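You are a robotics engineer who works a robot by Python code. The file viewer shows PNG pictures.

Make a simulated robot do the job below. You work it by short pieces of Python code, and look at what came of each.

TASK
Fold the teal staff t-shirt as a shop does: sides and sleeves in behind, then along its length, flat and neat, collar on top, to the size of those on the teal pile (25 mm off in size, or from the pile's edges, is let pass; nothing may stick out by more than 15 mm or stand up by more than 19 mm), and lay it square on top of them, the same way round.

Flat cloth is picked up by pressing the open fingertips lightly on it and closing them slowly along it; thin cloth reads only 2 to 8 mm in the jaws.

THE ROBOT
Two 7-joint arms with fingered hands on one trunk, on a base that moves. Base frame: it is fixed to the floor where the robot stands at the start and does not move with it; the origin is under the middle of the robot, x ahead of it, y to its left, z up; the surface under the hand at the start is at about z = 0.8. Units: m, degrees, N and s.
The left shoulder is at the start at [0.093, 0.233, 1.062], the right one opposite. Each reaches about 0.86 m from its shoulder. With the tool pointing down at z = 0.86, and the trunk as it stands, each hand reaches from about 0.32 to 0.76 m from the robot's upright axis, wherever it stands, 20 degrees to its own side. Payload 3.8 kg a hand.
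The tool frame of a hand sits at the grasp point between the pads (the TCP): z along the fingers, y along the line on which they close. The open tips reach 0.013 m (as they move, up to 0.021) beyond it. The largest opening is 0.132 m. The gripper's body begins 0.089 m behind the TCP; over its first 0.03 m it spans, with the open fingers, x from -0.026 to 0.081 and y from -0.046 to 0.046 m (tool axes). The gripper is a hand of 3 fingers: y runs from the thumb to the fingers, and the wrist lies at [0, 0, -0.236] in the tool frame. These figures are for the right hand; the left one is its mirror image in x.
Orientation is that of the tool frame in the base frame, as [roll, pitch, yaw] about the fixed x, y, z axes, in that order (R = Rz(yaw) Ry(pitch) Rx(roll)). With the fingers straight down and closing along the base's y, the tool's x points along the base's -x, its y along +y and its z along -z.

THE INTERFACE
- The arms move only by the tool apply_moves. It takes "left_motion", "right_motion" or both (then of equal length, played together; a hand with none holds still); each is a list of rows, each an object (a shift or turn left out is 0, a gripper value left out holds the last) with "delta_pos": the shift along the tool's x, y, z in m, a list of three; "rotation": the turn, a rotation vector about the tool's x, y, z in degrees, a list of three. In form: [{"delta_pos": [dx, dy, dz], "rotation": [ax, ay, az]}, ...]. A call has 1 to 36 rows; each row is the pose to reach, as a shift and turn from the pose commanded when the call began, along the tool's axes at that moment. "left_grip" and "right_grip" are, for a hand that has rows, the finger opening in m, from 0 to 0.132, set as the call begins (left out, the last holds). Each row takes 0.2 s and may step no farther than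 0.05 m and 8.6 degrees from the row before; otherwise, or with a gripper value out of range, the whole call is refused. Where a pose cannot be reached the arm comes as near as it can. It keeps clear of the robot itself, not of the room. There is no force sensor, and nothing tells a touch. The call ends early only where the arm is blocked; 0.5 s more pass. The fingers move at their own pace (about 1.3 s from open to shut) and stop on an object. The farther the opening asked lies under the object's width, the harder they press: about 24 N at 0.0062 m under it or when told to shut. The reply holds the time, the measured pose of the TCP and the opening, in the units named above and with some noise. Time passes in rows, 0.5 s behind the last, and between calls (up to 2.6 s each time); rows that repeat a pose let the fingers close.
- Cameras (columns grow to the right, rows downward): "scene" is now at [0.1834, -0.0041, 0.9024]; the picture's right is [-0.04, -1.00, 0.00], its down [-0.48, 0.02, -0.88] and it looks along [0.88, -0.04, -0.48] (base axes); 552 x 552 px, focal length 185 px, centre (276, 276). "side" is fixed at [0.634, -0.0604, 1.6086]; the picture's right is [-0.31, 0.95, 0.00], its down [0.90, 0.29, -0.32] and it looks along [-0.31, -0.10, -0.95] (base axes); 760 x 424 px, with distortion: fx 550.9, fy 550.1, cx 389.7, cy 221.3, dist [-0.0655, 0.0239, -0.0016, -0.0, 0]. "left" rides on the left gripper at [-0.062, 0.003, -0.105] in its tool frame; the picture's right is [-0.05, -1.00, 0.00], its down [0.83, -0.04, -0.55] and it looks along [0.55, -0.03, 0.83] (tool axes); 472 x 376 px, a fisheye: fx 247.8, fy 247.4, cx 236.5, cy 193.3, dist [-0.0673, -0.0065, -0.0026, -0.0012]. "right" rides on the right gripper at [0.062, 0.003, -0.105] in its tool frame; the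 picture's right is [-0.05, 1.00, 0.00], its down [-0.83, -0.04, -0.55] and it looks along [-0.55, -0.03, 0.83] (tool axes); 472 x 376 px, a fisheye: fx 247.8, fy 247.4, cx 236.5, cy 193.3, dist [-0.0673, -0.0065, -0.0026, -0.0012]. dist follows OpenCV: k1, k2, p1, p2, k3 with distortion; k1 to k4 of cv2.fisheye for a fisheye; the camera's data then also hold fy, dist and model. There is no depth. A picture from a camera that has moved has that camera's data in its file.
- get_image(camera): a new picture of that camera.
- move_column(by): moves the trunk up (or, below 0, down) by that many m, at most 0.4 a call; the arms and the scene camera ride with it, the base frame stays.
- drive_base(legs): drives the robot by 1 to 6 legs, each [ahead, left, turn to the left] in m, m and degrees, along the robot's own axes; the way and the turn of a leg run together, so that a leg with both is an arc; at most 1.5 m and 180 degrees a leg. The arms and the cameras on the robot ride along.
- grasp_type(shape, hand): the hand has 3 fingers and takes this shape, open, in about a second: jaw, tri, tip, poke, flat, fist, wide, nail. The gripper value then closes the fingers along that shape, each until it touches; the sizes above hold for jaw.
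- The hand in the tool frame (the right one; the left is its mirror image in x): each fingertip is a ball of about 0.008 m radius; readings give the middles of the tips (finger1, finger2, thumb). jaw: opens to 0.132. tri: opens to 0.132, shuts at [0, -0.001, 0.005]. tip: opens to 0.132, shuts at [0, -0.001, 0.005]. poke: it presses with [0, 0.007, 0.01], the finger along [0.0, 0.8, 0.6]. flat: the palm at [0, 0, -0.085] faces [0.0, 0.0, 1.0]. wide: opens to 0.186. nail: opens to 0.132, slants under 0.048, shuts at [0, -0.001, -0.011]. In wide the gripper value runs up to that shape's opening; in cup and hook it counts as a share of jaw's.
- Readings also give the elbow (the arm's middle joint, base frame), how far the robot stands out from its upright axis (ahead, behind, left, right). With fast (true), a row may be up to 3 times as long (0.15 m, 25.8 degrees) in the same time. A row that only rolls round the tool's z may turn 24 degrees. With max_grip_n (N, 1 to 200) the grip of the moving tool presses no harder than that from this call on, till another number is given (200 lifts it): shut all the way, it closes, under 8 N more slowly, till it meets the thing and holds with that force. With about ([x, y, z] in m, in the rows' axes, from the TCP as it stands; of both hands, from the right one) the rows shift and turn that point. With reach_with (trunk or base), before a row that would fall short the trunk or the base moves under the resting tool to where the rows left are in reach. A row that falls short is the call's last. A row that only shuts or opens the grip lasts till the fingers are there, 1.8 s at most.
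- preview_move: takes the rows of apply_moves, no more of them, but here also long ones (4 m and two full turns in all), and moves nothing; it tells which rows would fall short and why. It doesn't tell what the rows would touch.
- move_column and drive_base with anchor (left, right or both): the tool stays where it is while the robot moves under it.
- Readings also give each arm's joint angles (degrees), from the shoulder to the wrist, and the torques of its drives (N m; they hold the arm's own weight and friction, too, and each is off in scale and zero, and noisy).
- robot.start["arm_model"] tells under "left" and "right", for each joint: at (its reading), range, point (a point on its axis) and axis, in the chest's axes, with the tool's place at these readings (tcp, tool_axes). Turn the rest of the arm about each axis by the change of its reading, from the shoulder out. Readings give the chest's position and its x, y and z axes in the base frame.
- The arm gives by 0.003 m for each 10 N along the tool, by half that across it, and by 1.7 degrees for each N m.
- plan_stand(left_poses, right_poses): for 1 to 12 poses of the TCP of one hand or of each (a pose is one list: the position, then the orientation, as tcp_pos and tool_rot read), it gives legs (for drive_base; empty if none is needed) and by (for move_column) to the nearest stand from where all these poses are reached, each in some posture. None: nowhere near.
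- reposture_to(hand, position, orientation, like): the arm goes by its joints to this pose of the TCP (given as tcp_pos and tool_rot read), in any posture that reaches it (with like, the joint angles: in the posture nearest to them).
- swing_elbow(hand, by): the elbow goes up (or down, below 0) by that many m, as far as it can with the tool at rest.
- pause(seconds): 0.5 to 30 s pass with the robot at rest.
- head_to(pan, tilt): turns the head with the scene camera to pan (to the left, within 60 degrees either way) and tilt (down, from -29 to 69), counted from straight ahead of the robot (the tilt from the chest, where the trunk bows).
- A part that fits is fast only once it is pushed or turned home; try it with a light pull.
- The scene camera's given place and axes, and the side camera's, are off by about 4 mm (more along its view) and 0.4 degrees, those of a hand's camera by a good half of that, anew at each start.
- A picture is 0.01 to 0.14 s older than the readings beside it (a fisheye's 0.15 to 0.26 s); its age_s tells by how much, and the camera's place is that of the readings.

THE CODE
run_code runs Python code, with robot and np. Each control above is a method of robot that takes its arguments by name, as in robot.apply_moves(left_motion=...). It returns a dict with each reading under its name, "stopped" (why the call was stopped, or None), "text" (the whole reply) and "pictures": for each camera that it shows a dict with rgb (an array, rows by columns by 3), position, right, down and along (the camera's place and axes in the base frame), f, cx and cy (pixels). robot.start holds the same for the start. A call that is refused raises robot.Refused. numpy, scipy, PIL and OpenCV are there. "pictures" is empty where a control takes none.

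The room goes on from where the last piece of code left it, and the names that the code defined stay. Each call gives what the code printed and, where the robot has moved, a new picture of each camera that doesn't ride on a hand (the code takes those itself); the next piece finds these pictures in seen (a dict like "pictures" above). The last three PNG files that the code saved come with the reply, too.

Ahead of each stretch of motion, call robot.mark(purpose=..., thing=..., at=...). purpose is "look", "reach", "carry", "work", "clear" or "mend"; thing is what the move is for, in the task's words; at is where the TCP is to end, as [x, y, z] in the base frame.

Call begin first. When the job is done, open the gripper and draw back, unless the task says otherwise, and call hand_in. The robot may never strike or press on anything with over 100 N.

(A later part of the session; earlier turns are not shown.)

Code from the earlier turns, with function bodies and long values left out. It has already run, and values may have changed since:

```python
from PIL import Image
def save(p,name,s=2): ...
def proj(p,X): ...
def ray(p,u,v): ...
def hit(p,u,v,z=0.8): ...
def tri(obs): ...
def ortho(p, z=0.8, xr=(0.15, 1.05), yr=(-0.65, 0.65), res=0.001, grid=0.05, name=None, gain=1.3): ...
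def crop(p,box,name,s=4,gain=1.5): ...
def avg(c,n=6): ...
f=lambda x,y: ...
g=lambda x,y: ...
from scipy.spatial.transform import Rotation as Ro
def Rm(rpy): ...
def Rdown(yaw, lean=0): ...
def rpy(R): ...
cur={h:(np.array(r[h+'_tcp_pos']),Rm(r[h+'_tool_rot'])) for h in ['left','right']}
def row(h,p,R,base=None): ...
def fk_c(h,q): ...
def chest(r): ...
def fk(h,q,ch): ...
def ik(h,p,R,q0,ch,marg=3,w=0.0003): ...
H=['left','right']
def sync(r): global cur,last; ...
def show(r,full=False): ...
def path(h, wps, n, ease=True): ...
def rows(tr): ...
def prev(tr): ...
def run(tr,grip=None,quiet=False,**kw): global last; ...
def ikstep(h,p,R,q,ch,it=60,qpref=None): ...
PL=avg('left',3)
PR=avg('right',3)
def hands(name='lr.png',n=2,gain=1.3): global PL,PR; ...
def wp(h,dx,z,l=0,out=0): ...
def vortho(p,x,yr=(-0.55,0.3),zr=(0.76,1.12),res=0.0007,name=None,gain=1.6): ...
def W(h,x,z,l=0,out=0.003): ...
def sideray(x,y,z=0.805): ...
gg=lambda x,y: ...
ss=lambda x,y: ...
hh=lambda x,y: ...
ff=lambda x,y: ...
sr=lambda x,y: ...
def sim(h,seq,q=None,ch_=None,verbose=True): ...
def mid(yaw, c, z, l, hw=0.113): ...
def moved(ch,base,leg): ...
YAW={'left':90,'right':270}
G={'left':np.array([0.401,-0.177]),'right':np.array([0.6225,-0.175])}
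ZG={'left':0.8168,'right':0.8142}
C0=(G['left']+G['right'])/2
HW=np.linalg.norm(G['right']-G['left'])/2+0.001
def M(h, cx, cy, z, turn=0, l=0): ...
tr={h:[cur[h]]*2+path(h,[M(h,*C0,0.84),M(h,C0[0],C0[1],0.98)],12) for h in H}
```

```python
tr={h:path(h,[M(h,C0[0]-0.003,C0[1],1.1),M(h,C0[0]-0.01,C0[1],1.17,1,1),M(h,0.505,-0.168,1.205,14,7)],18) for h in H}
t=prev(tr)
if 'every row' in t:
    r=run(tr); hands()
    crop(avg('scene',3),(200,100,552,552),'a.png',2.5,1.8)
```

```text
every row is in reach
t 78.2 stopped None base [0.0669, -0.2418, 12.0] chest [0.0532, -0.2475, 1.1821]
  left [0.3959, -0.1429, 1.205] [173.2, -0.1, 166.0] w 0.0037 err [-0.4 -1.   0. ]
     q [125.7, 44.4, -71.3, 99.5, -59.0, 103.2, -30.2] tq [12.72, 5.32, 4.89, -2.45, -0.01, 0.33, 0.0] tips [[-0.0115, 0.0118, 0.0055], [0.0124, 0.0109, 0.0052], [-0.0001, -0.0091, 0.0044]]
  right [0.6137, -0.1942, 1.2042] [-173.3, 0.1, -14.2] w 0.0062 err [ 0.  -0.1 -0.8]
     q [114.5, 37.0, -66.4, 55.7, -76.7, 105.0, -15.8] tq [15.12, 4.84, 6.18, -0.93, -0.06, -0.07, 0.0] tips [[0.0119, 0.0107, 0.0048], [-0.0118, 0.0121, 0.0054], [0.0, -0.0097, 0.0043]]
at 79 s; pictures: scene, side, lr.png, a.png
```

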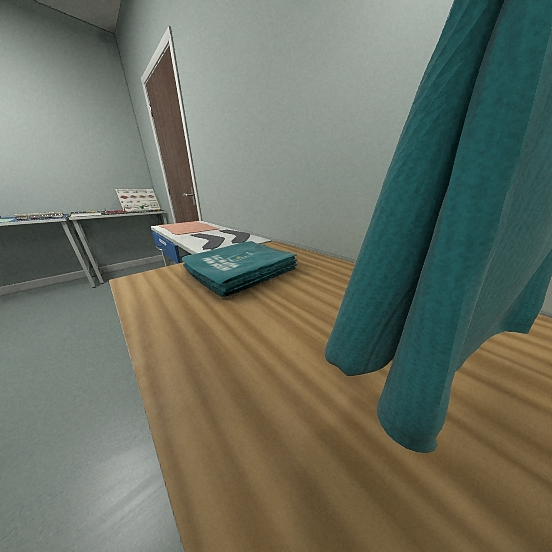

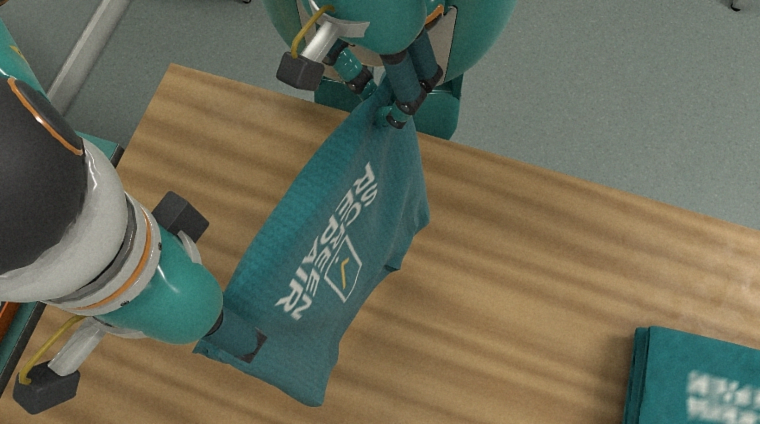

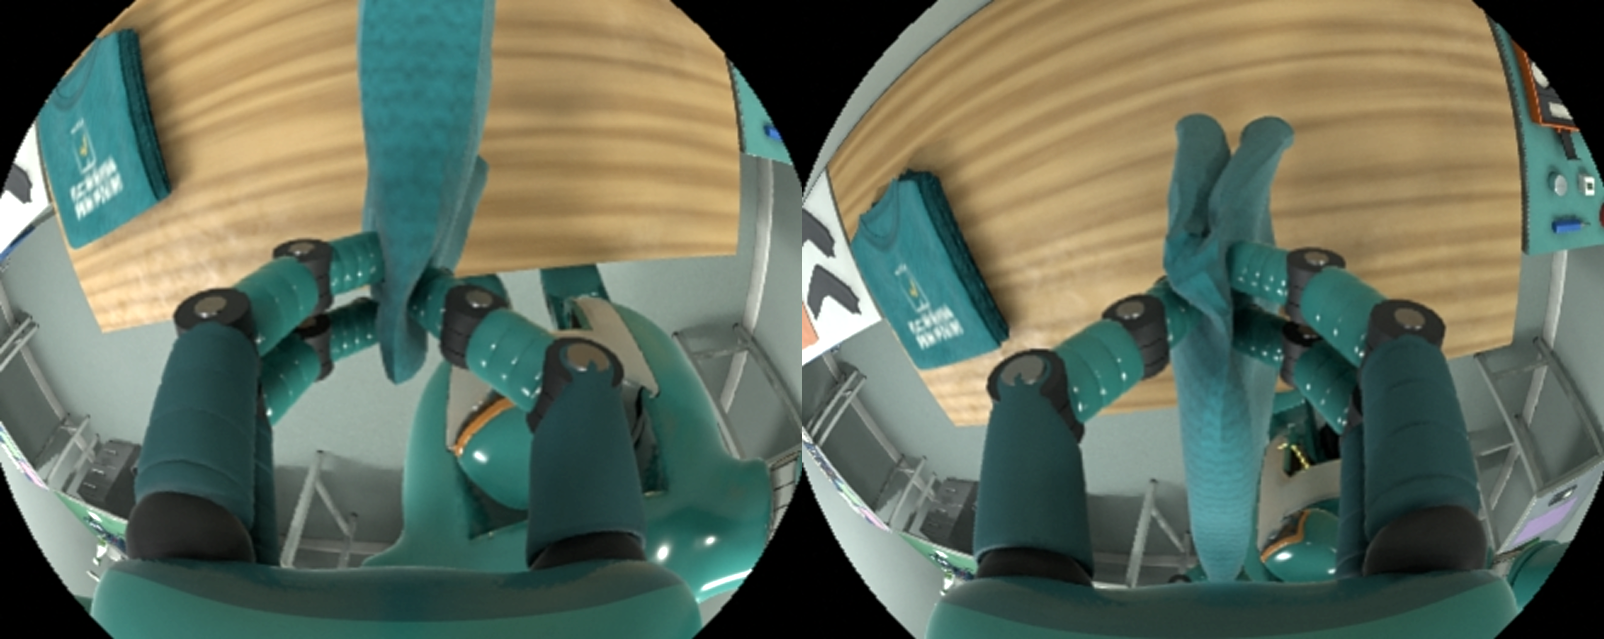

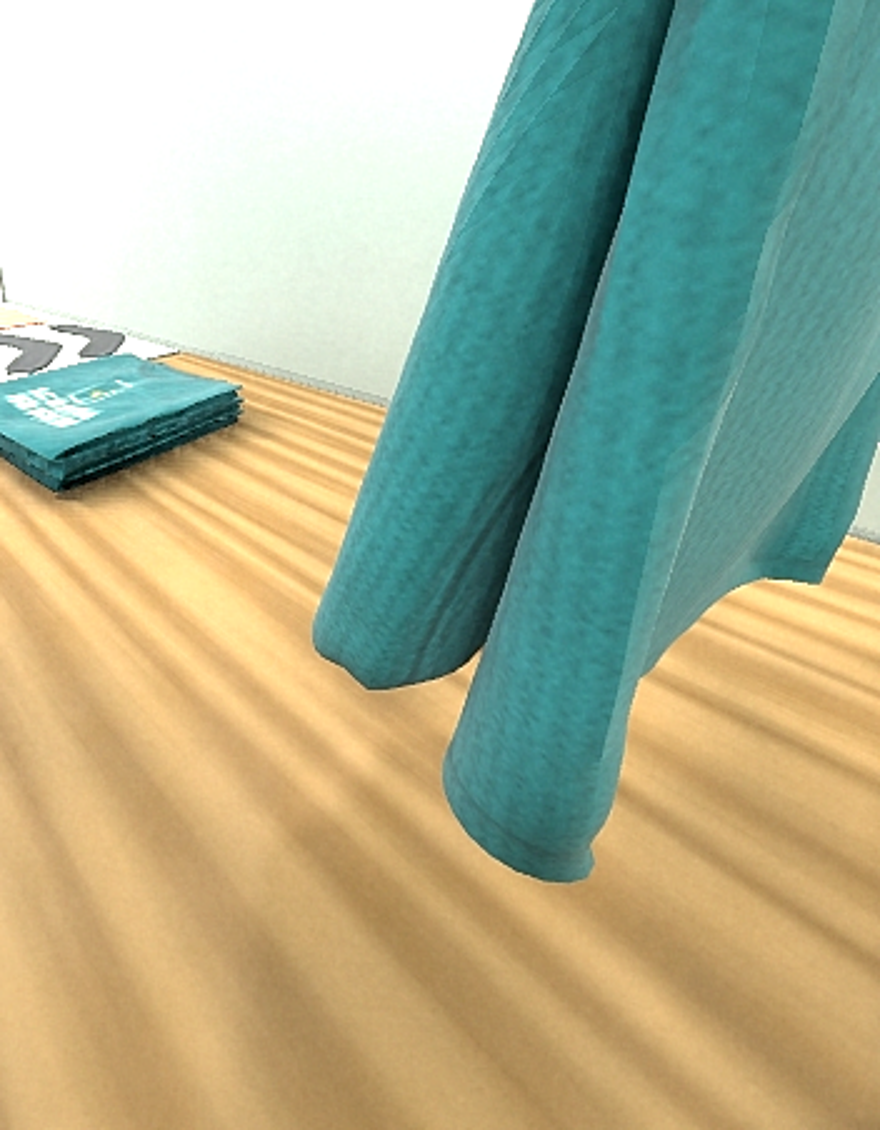

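```python
robot.mark(purpose="carry",thing="folded t-shirt to the teal pile",at=[0.435,0.275,0.885])
tr={h:path(h,[M(h,0.53,-0.15,1.235,45,20),M(h,0.60,-0.128,1.245,78,33)],18) for h in H}
t=prev(tr)
if 'every row' in t:
    r=run(tr); hands()
    crop(avg('scene',3),(250,50,552,450),'a.png',2.5,1.8)
```

```text
every row is in reach
t 82.9 stopped None base [0.0669, -0.2418, 12.0] chest [0.0518, -0.2475, 1.1831]
  left [0.5765, -0.0202, 1.2441] [147.0, 0.1, 102.0] w 0.0035 err [ 0.7 -1.3 -0.9]
     q [122.0, 56.7, -78.1, 92.5, -88.9, 85.7, -116.8] tq [14.41, 4.62, 4.86, -1.82, -0.61, -0.04, -0.01] tips [[-0.0115, 0.0118, 0.0055], [0.0123, 0.0113, 0.0046], [-0.0006, -0.0076, 0.004]]
  right [0.6249, -0.2376, 1.2445] [-147.2, 0.2, -77.9] w 0.0058 err [ 0.7 -0.5 -0.5]
     q [116.0, 54.6, -68.8, 91.6, -93.6, 91.6, 63.0] tq [12.86, 4.4, 7.94, -2.11, -0.5, 0.01, -0.03] tips [[0.0122, 0.0098, 0.0037], [-0.0118, 0.0112, 0.0046], [-0.0004, -0.0087, 0.0026]]
at 83 s; pictures: scene, side, lr.png, a.png
```

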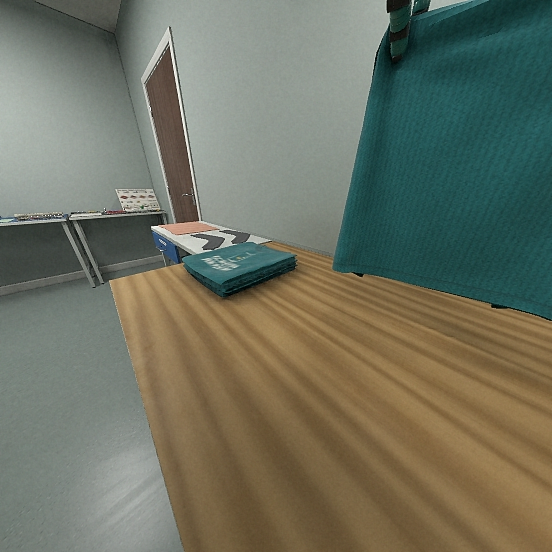

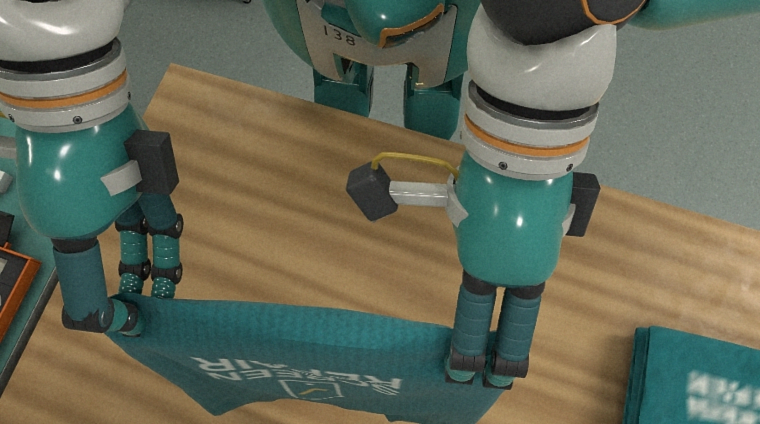

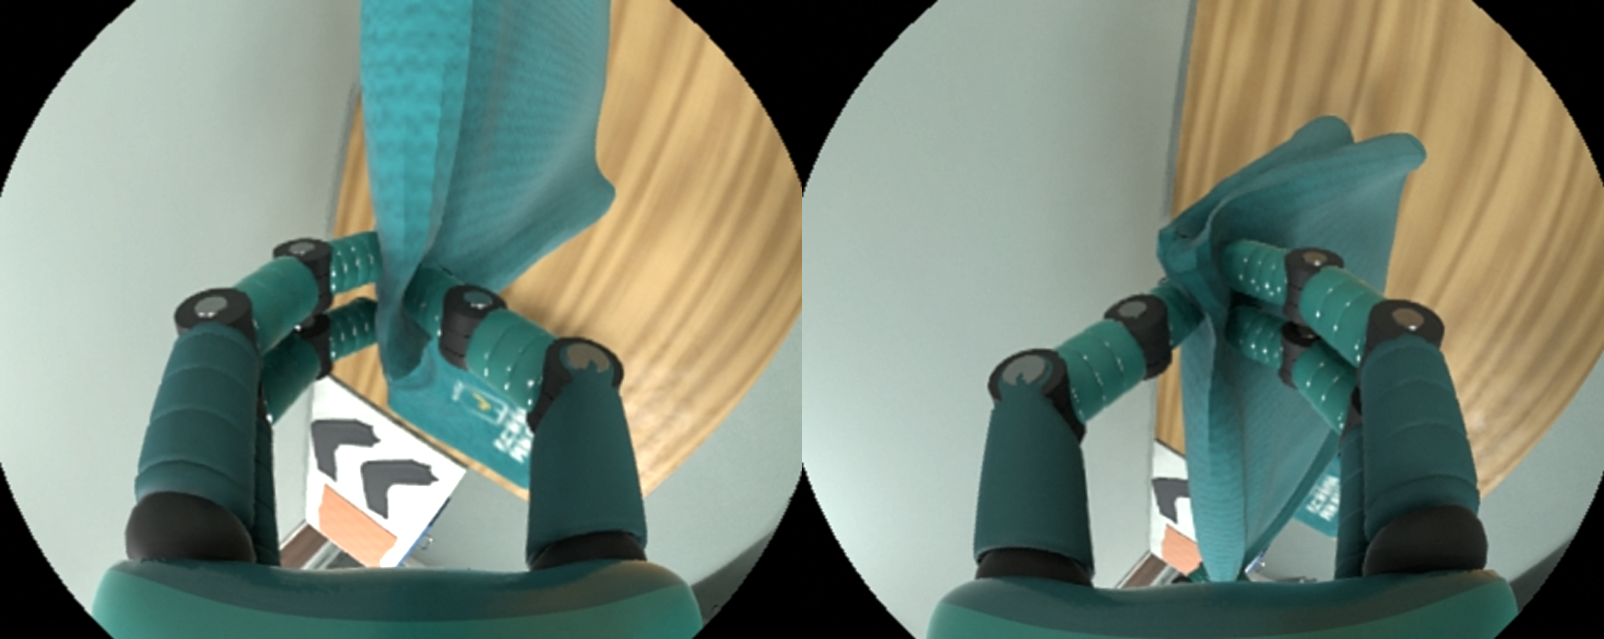

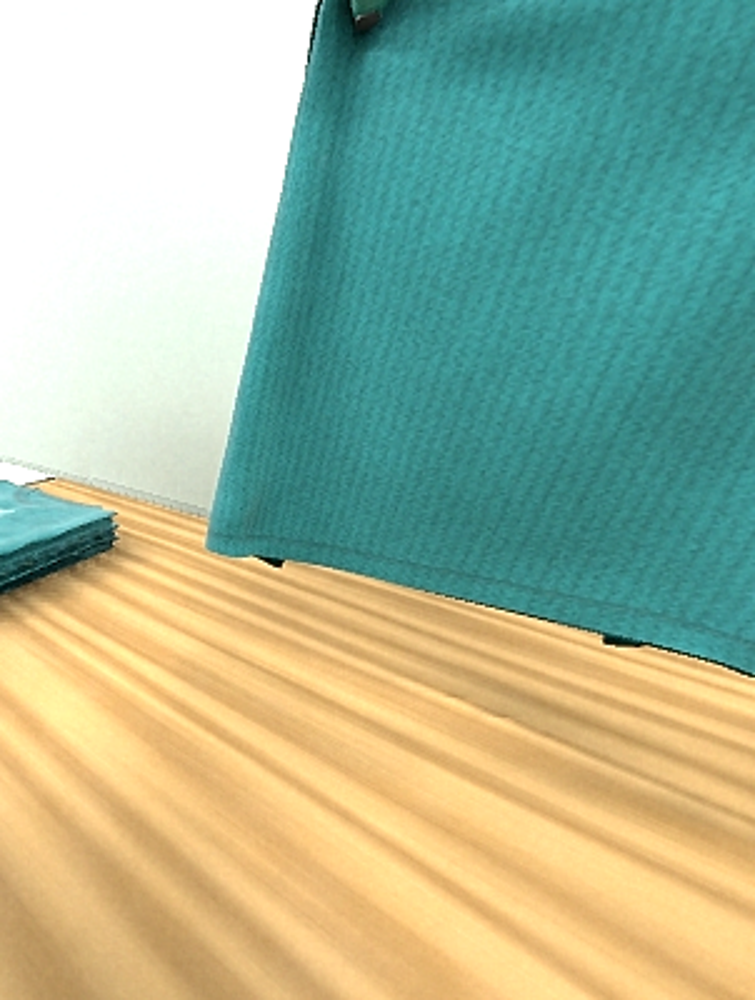

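```python
r=robot.drive_base(legs=[[0.030,0.62,-10]]); sync(r); show(r); ch=chest(r)
r=robot.head_to(pan=0,tilt=20); last=r
hands(n=3)
S=avg('scene',3)
crop(S,(150,80,410,360),'a.png',4,1.6)
```

```text
t 94.1 stopped stopped in leg 1: the robot was blocked (the scanner: something stands in the base's way); the commanded pose is now the measured one base [0.0195, 0.3795, 1.9] chest [0.0034, 0.379, 1.183]
  left [0.5595, 0.5114, 1.244] [147.0, 0.1, 92.0] w 0.0036 err [0. 0. 0.]
     q [122.0, 56.7, -78.1, 92.6, -88.9, 85.7, -116.7] tq [14.23, 4.03, 4.77, -1.98, -0.58, 0.02, -0.1] tips [[-0.0115, 0.0118, 0.0055], [0.0123, 0.0113, 0.0046], [-0.0006, -0.0076, 0.004]]
  right [0.57, 0.2899, 1.244] [-147.2, 0.2, -87.9] w 0.0058 err [0. 0. 0.]
     q [116.0, 54.5, -68.8, 91.5, -93.7, 91.5, 63.0] tq [12.74, 4.0, 7.86, -1.82, -0.51, 0.01, 0.0] tips [[0.0122, 0.0098, 0.0037], [-0.0118, 0.0112, 0.0046], [-0.0004, -0.0087, 0.0026]]
time: 94.1
left_tcp_pos: [0.5595, 0.5114, 1.244]
left_tool_rot: [147.0, 0.1, 92.0]
left_grip_width: 0.0036
left_shape: jaw
left_fingertips: [[-0.0115, 0.0118, 0.0055], [0.0123, 0.0113, 0.0046], [-0.0006, -0.0076, 0.004]]
left_joint angles: [122.0, 56.7, -78.1, 92.6, -88.9, 85.7, -116.7]
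left_joint torques: [14.23, 4.03, 4.77, -1.98, -0.58, 0.02, -0.1]
left_elbow: [0.2759, 0.754, 1.3731]
right_tcp_pos: [0.57, 0.2899, 1.244]
right_tool_rot: [-147.2, 0.2, -87.9]
right_grip_width: 0.0058
right_shape: jaw
right_fingertips: [[0.0122, 0.0098, 0.0037], [-0.0118, 0.0112, 0.0046], [-0.0004, -0.0087, 0.0026]]
right_joint angles: [116.0, 54.5, -68.8, 91.5, -93.7, 91.5, 63.0]
right_joint torques: [12.74, 4.0, 7.86, -1.82, -0.51, 0.01, 0.0]
right_elbow: [0.3189, 0.0291, 1.3501]
trunk travel left (down, up): [-0.481, 0.001]
robot x, y, heading: [0.0195, 0.3795, 1.9]
stands out: [0.58, 0.28, 0.43, 0.43]
chest position: [0.0034, 0.379, 1.183]
chest axes: [[0.9916, 0.0358, -0.124], [-0.0361, 0.9993, 0.0], [0.1239, 0.0045, 0.9923]]
head pan, tilt: [34.9, 25.0]
stopped in leg 1: the robot was blocked (the scanner: something stands in the base's way); the commanded pose is now the measured one
at 96 s; pictures: scene, side, lr.png, a.png
```

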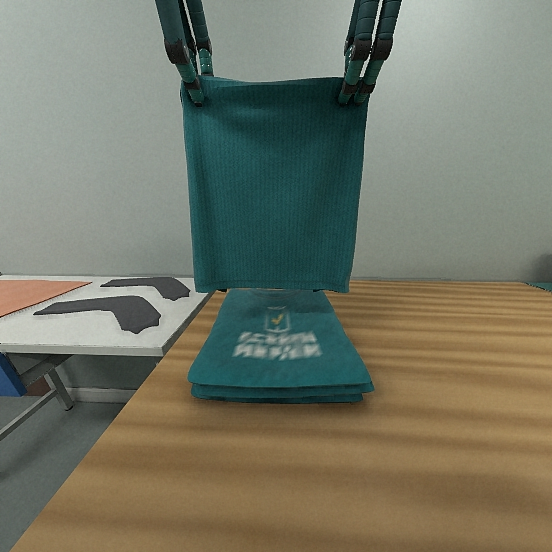

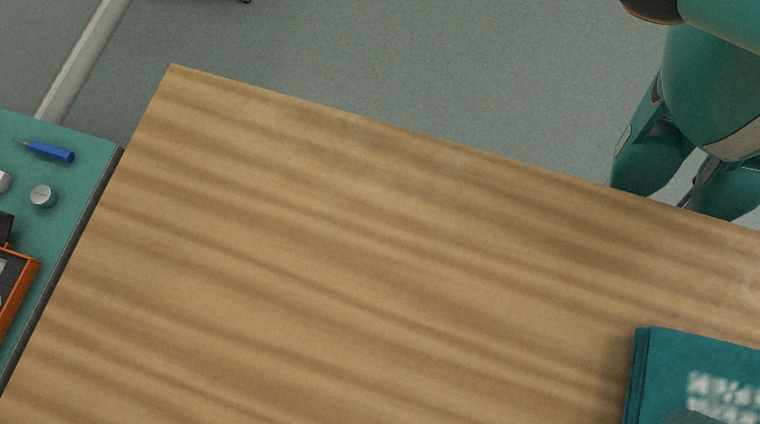

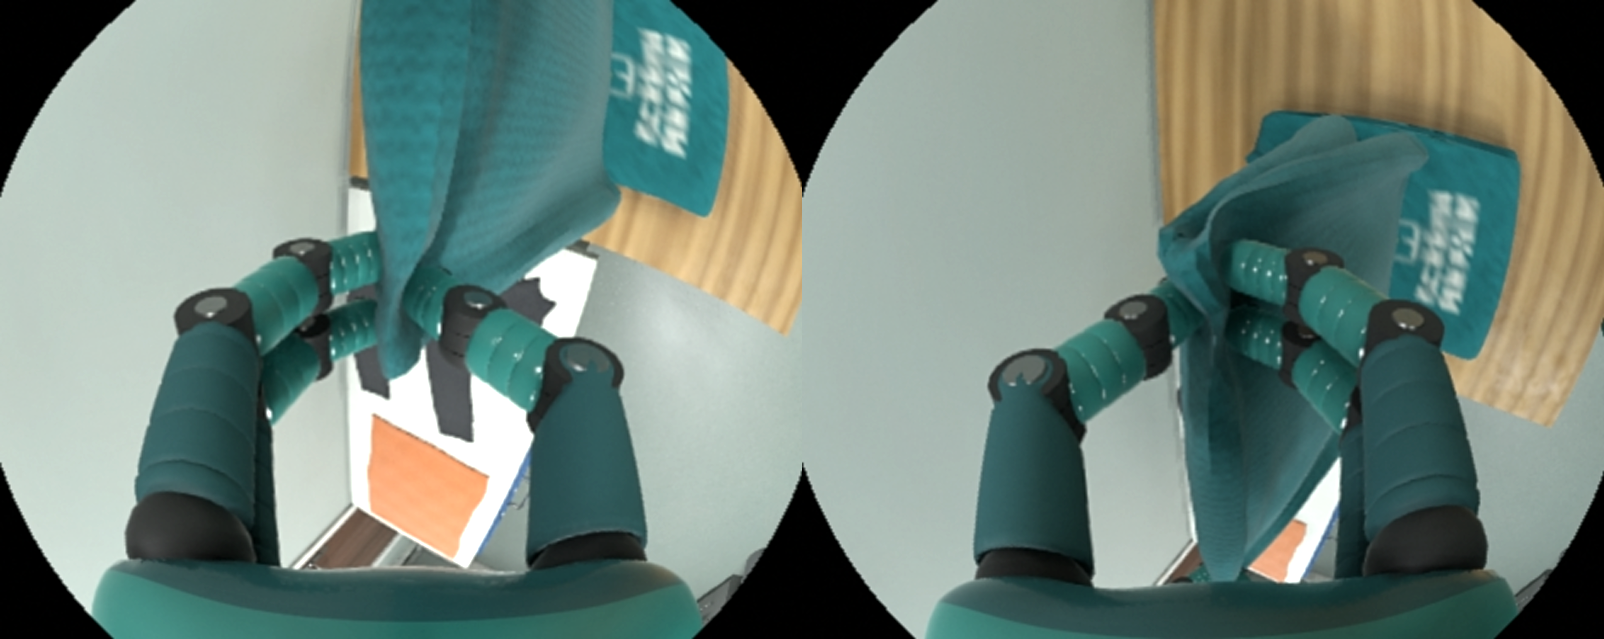

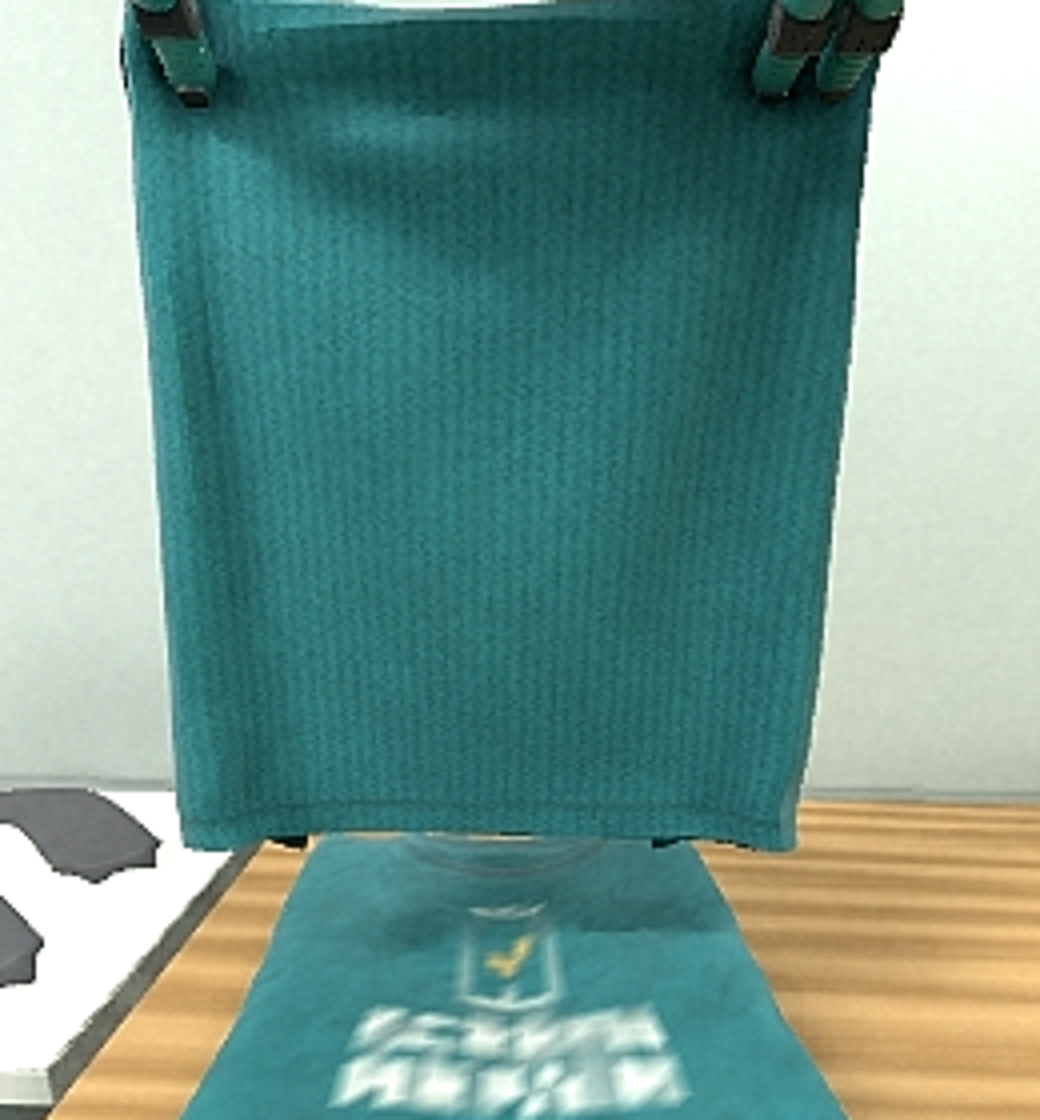

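```python
kw=dict(z=0.848,xr=(0.35,0.82),yr=(0.2,0.58),res=0.0007)
Image.fromarray(np.hstack([ortho(PL,**kw),ortho(PR,**kw),ortho(S,**kw)])).save('o.png')
vortho(S,0.55,yr=(0.2,0.6),zr=(0.82,1.3),res=0.0006,name='b.png')
f4=lambda x,y:(150+x/4-0.5,80+y/4-0.5); f17=lambda x,y:(x/1.7-0.5,y/1.7-0.5)
print('hem left corner',tri([(S,*f4(185,848)),(PL,*f17(615,195))]))
print('hem right corner',tri([(S,*f4(793,850)),(PR,*f17(1425-802,155))]))
print('collar right corner',hit(PR,*f17(1335-802,120),0.92))
```

```text
hem left corner (array([0.519, 0.527, 0.945]), [0.0123, 0.0123])
hem right corner (array([0.529, 0.273, 0.944]), [0.0034, 0.0034])
collar right corner [0.625 0.263 0.92 ]
at 96 s; pictures: o.png, b.png
```

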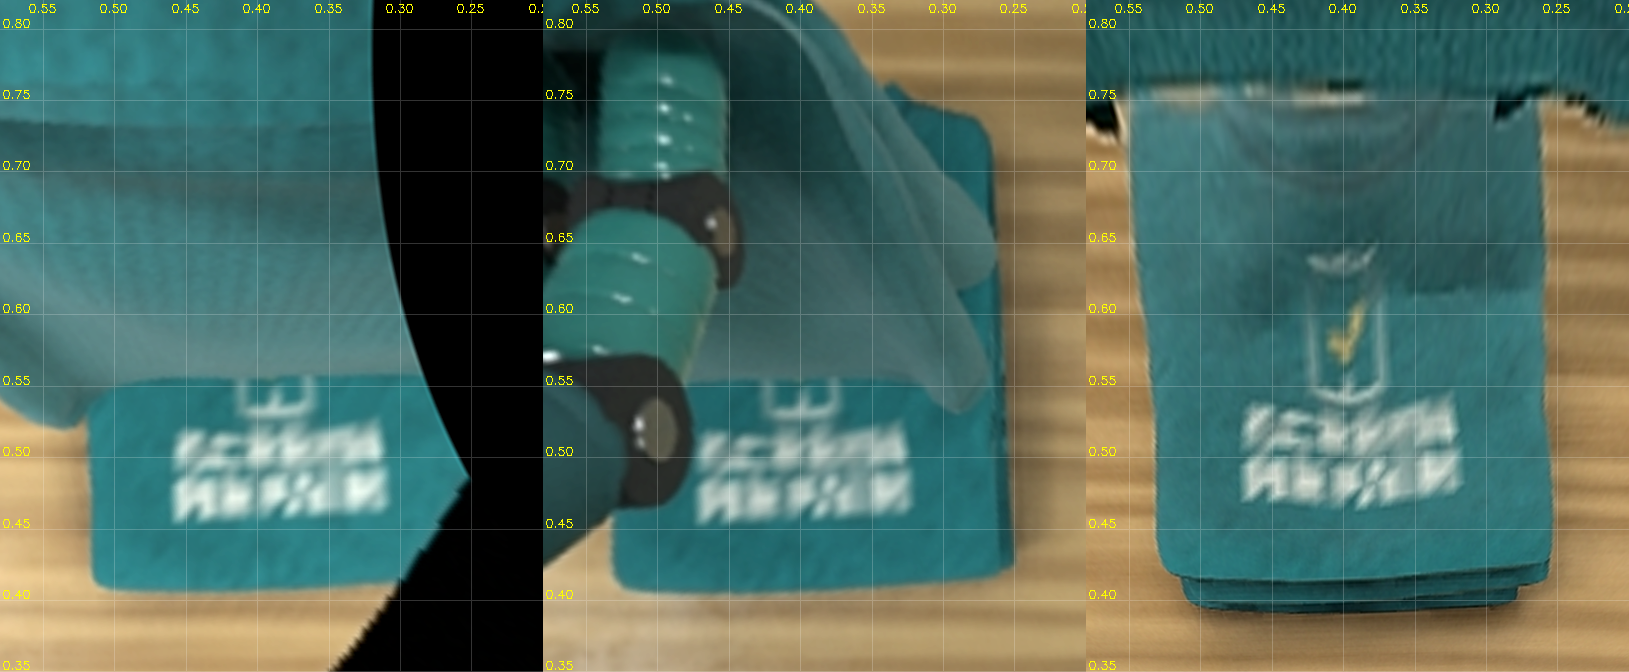

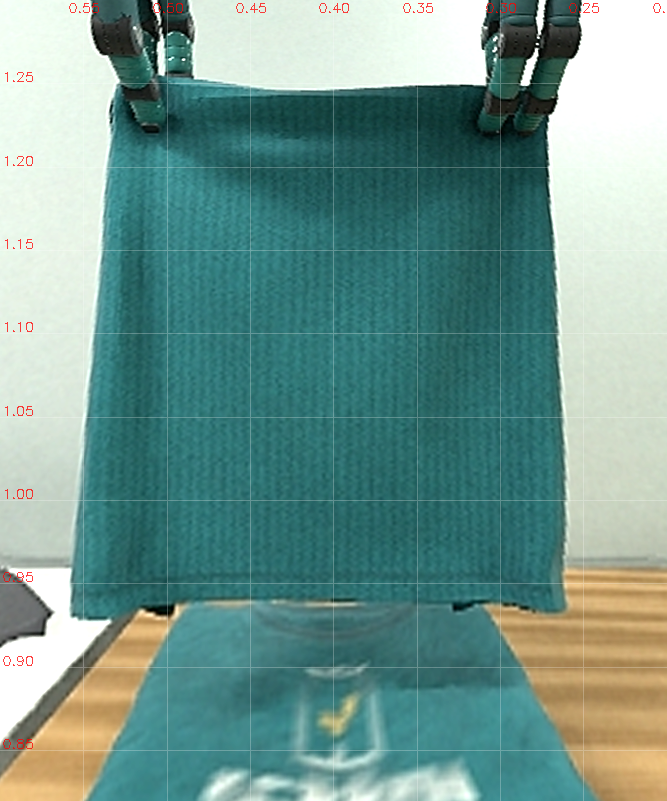

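```python
def A(h,x,z,l,dy=0,turn=88): return M(h,x,0.3865+0.035*(x-0.42)+dy,z,turn,l)
tr={h:path(h,[A(h,0.74,1.235,46),A(h,0.785,1.21,51),A(h,0.79,1.18,52),A(h,0.775,1.155,50),A(h,0.735,1.122,47)],22) for h in H}
t=prev({h:tr[h]+[A(h,0.6,1.005,42),A(h,0.475,0.905,38),A(h,0.43,0.88,36)] for h in H})
if 'every row' in t:
    r=run(tr); hands(n=2)
    crop(avg('scene',3),(150,130,410,420),'a.png',4,1.6)
```

```text
every row is in reach
t 102.6 stopped None base [0.0195, 0.3795, 1.9] chest [0.0034, 0.3789, 1.183]
  left [0.73, 0.5087, 1.1216] [132.8, -0.1, 91.8] w 0.0037 err [-0.1 -0.5 -0.4]
     q [107.0, 42.6, -86.1, 71.8, -113.2, 60.0, -117.9] tq [17.63, 6.34, 4.96, -1.89, -0.65, -0.04, -0.11] tips [[-0.0115, 0.0118, 0.0055], [0.0123, 0.0113, 0.0046], [-0.0004, -0.0082, 0.0022]]
  right [0.7395, 0.2856, 1.1217] [-133.1, -0.2, -87.9] w 0.006 err [-0.4 -0.3 -0.3]
     q [101.4, 43.6, -76.7, 72.2, -117.9, 64.4, 58.1] tq [16.09, 5.51, 8.53, -1.31, -0.54, -0.07, -0.05] tips [[0.0122, 0.0098, 0.0037], [-0.0118, 0.0112, 0.0046], [-0.0004, -0.0087, 0.0026]]
at 103 s; pictures: scene, side, lr.png, a.png
```

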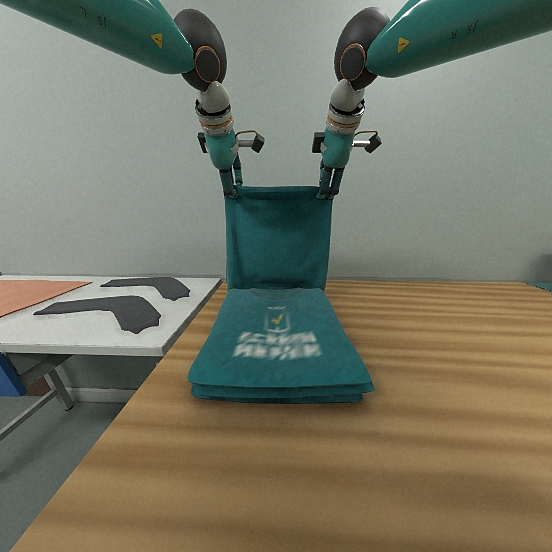

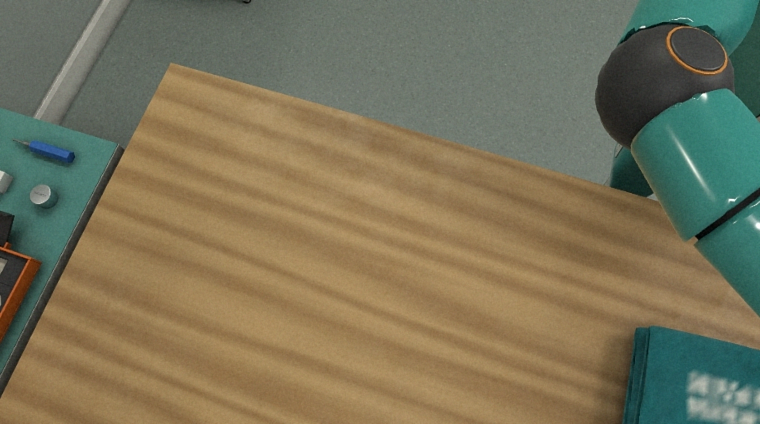

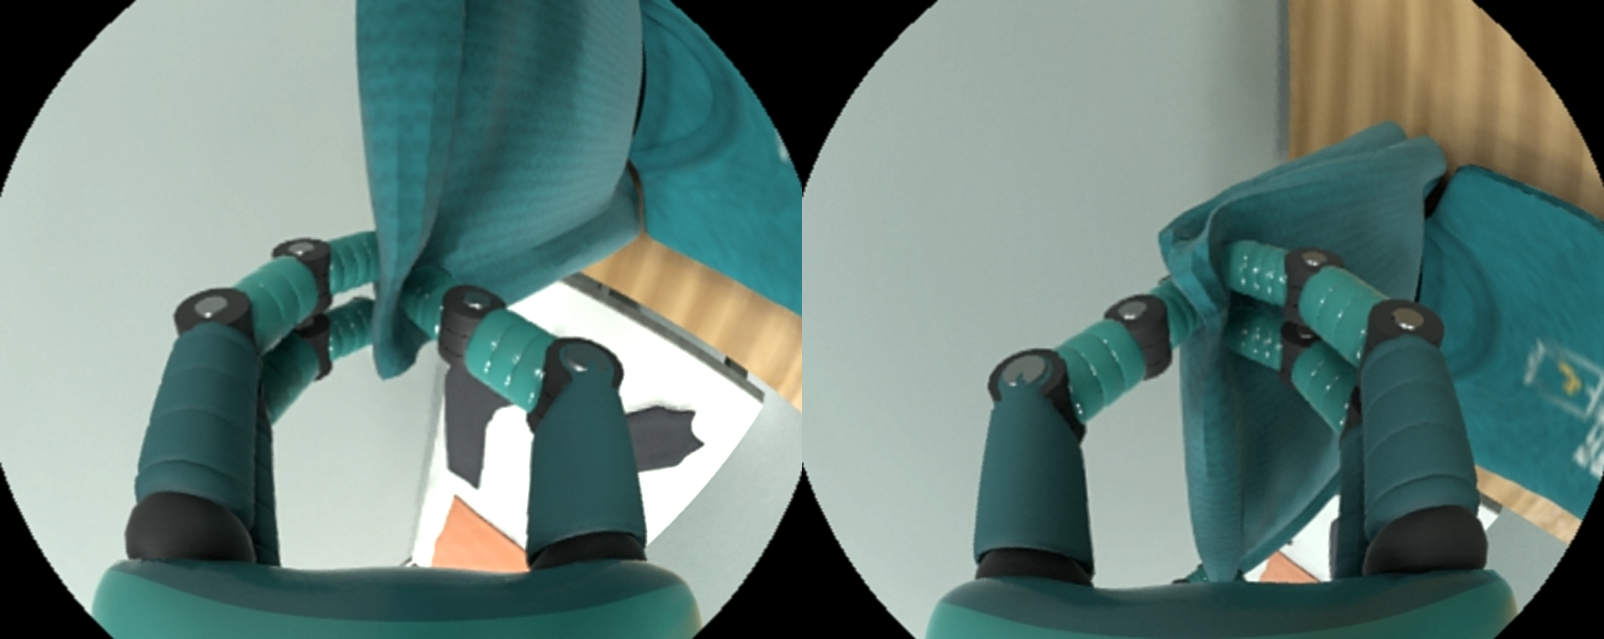

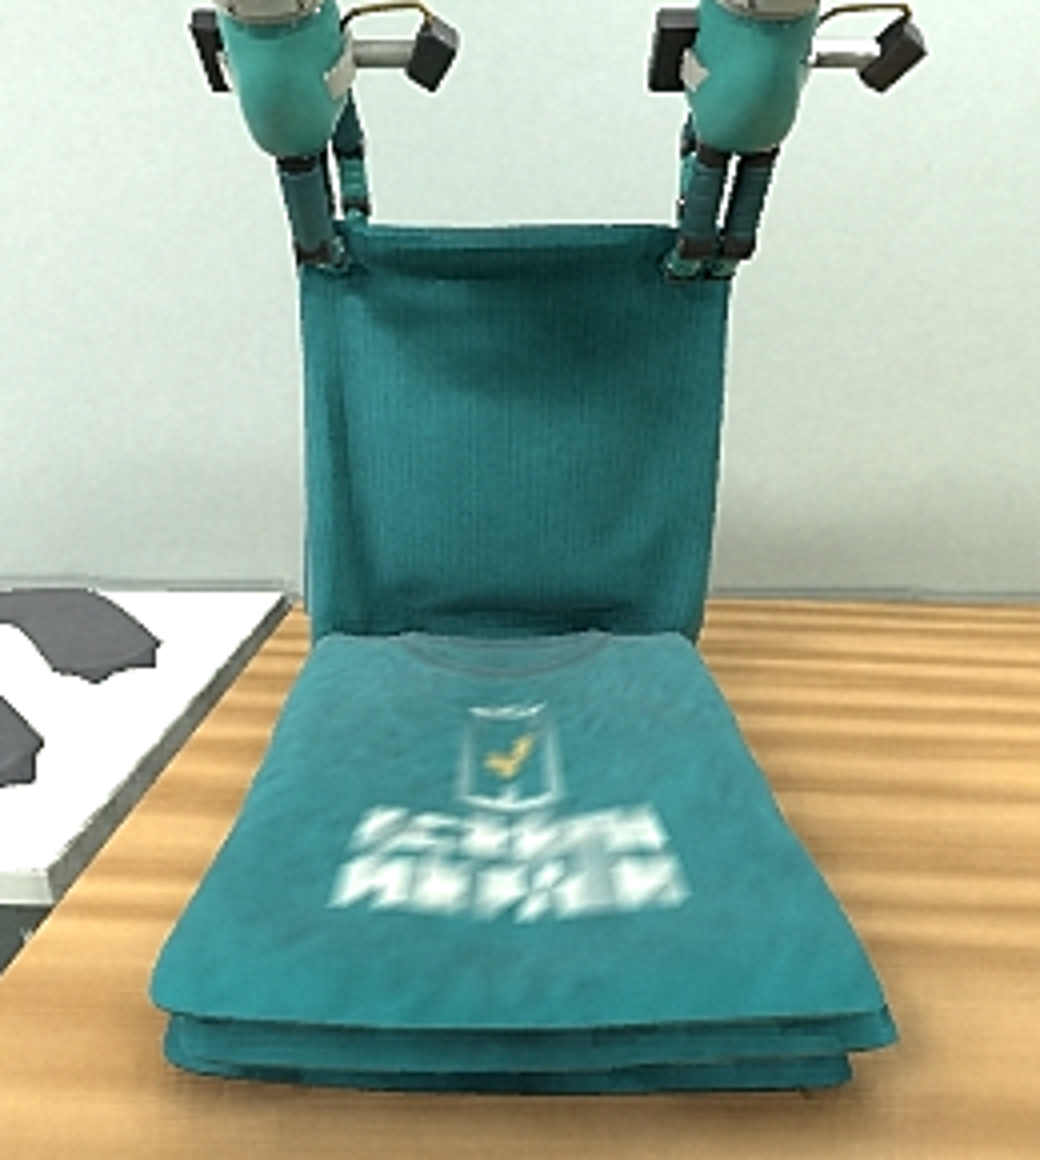

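```python
tr={h:path(h,[A(h,0.66,1.07,44),A(h,0.58,1.0,41),A(h,0.505,0.935,38),A(h,0.472,0.908,37)],22) for h in H}
t=prev(tr)
if 'every row' in t:
    r=run(tr); hands(n=2)
    crop(avg('scene',3),(150,200,410,440),'a.png',4,1.6)
```

```text
every row is in reach
t 110.6 stopped None base [0.0195, 0.3795, 1.9] chest [0.0032, 0.379, 1.1831]
  left [0.4668, 0.5005, 0.9082] [143.1, 0.0, 91.8] w 0.0039 err [-0.3  0.5  0.2]
     q [91.7, 50.5, -96.5, 127.5, -138.9, 77.0, -71.2] tq [12.84, 4.43, 4.34, 1.58, -0.49, 0.44, -0.06] tips [[-0.0115, 0.0118, 0.0055], [0.0123, 0.0113, 0.0046], [-0.0004, -0.0082, 0.0022]]
  right [0.477, 0.2768, 0.908] [-143.1, 0.2, -88.0] w 0.006 err [0.1 0.1 0. ]
     q [82.6, 53.5, -87.2, 128.3, -140.9, 80.6, 101.8] tq [11.07, 3.99, 7.66, 0.56, -0.3, 0.41, -0.05] tips [[0.0122, 0.0098, 0.0037], [-0.0118, 0.0112, 0.0046], [-0.0004, -0.0087, 0.0026]]
at 111 s; pictures: scene, side, lr.png, a.png
```

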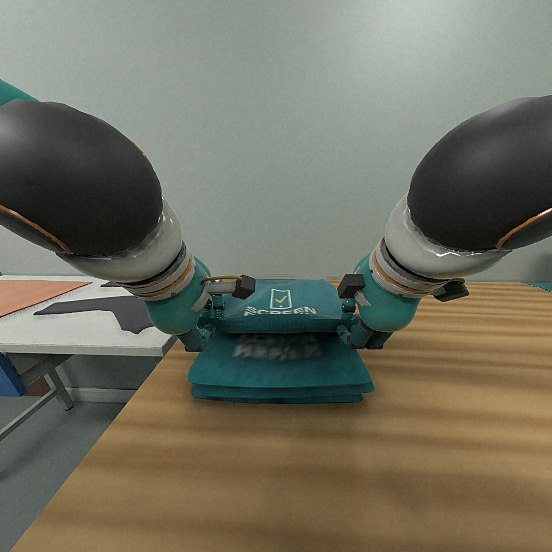

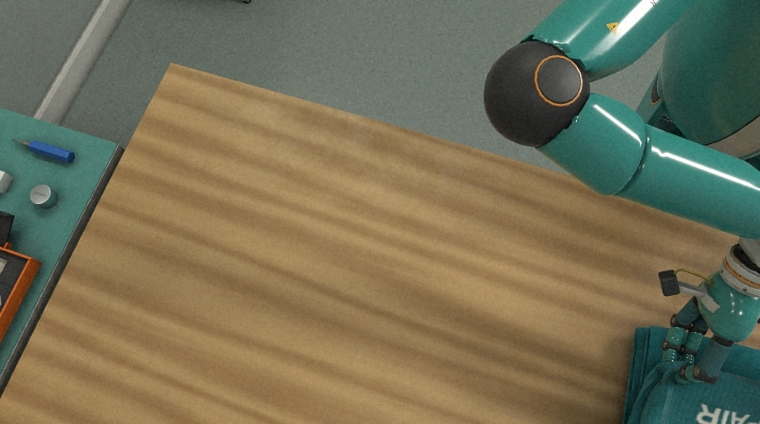

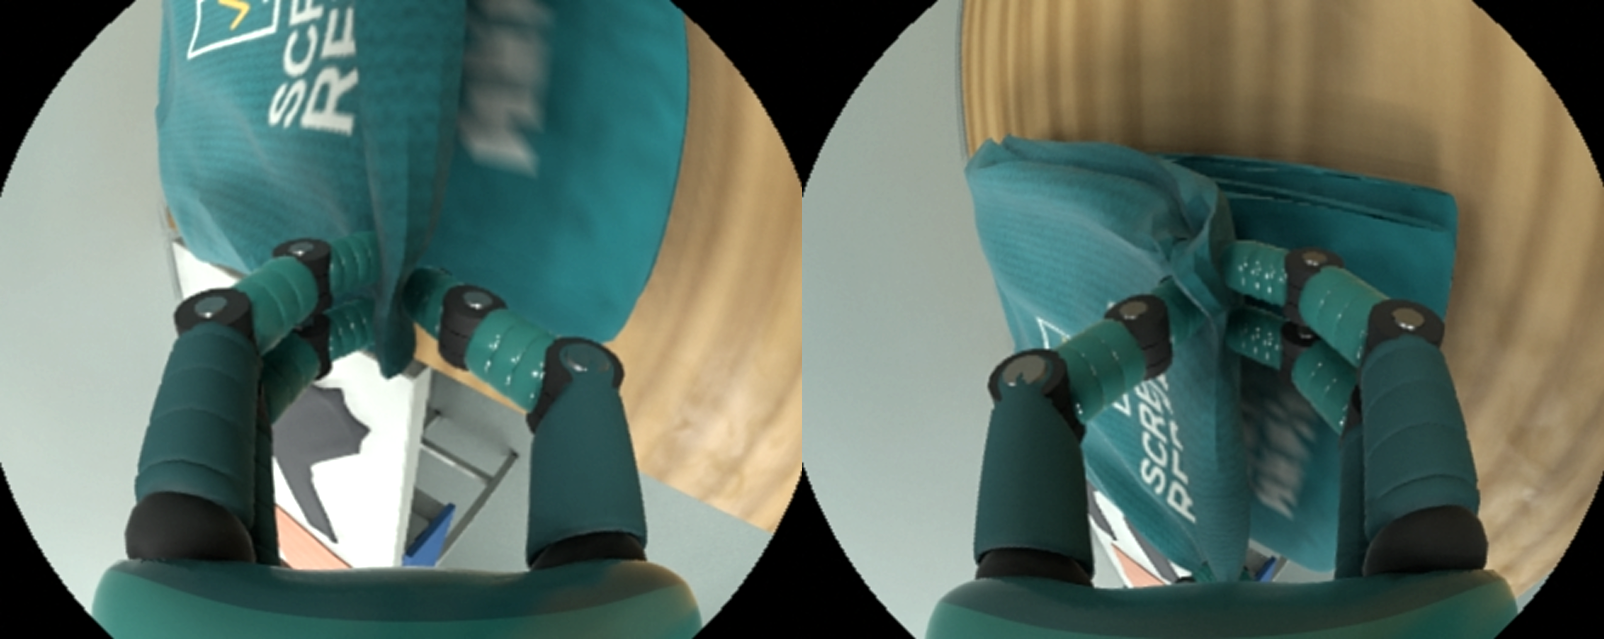

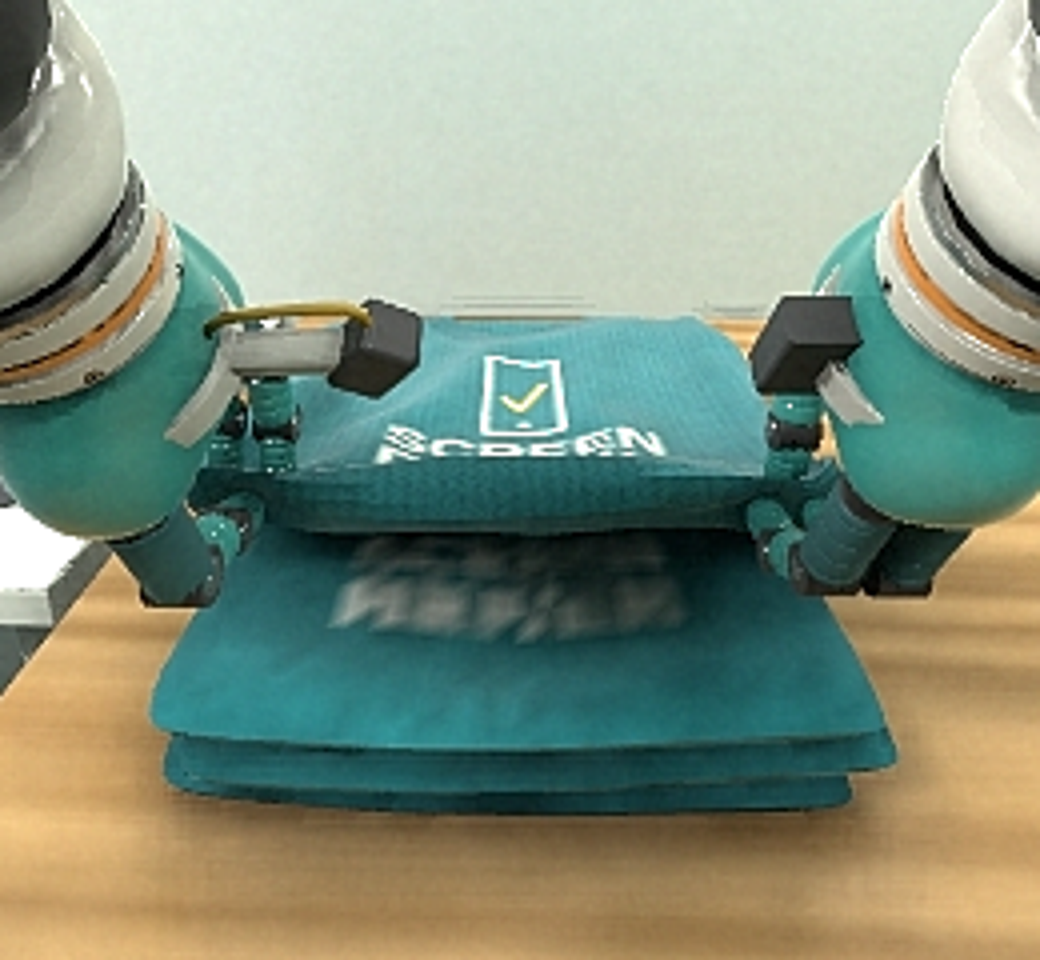

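```python
tr={h:path(h,[A(h,0.447,0.889,36),A(h,0.433,0.881,35)],7) for h in H}
t=prev(tr)
if 'every row' in t:
    r=run(tr); hands(n=2)
    crop(avg('scene',3),(150,220,410,440),'a.png',4.5,1.6)
    crop(avg('side',3),(600,280,760,424),'b.png',6,1.8)
```

```text
every row is in reach
t 115.5 stopped None base [0.0196, 0.3795, 1.9] chest [0.0032, 0.3789, 1.1832]
  left [0.4278, 0.4983, 0.8809] [144.9, 0.2, 92.1] w 0.0039 err [-0.3 -0.3 -0.1]
     q [88.0, 48.5, -98.2, 131.6, -142.6, 80.8, -66.1] tq [11.86, 4.11, 3.64, 2.69, -0.07, 0.28, -0.06] tips [[-0.0115, 0.0118, 0.0055], [0.0123, 0.0113, 0.0046], [-0.0001, -0.0081, 0.0035]]
  right [0.4381, 0.2756, 0.8811] [-144.8, 0.0, -87.9] w 0.006 err [0.2 0.3 0.1]
     q [79.6, 51.8, -90.1, 132.7, -144.8, 83.8, 106.6] tq [9.78, 3.83, 6.01, 0.9, -0.06, 0.28, -0.02] tips [[0.0122, 0.0098, 0.0037], [-0.0118, 0.0112, 0.0046], [-0.0004, -0.0087, 0.0026]]
at 116 s; pictures: scene, side, lr.png, a.png, b.png
```

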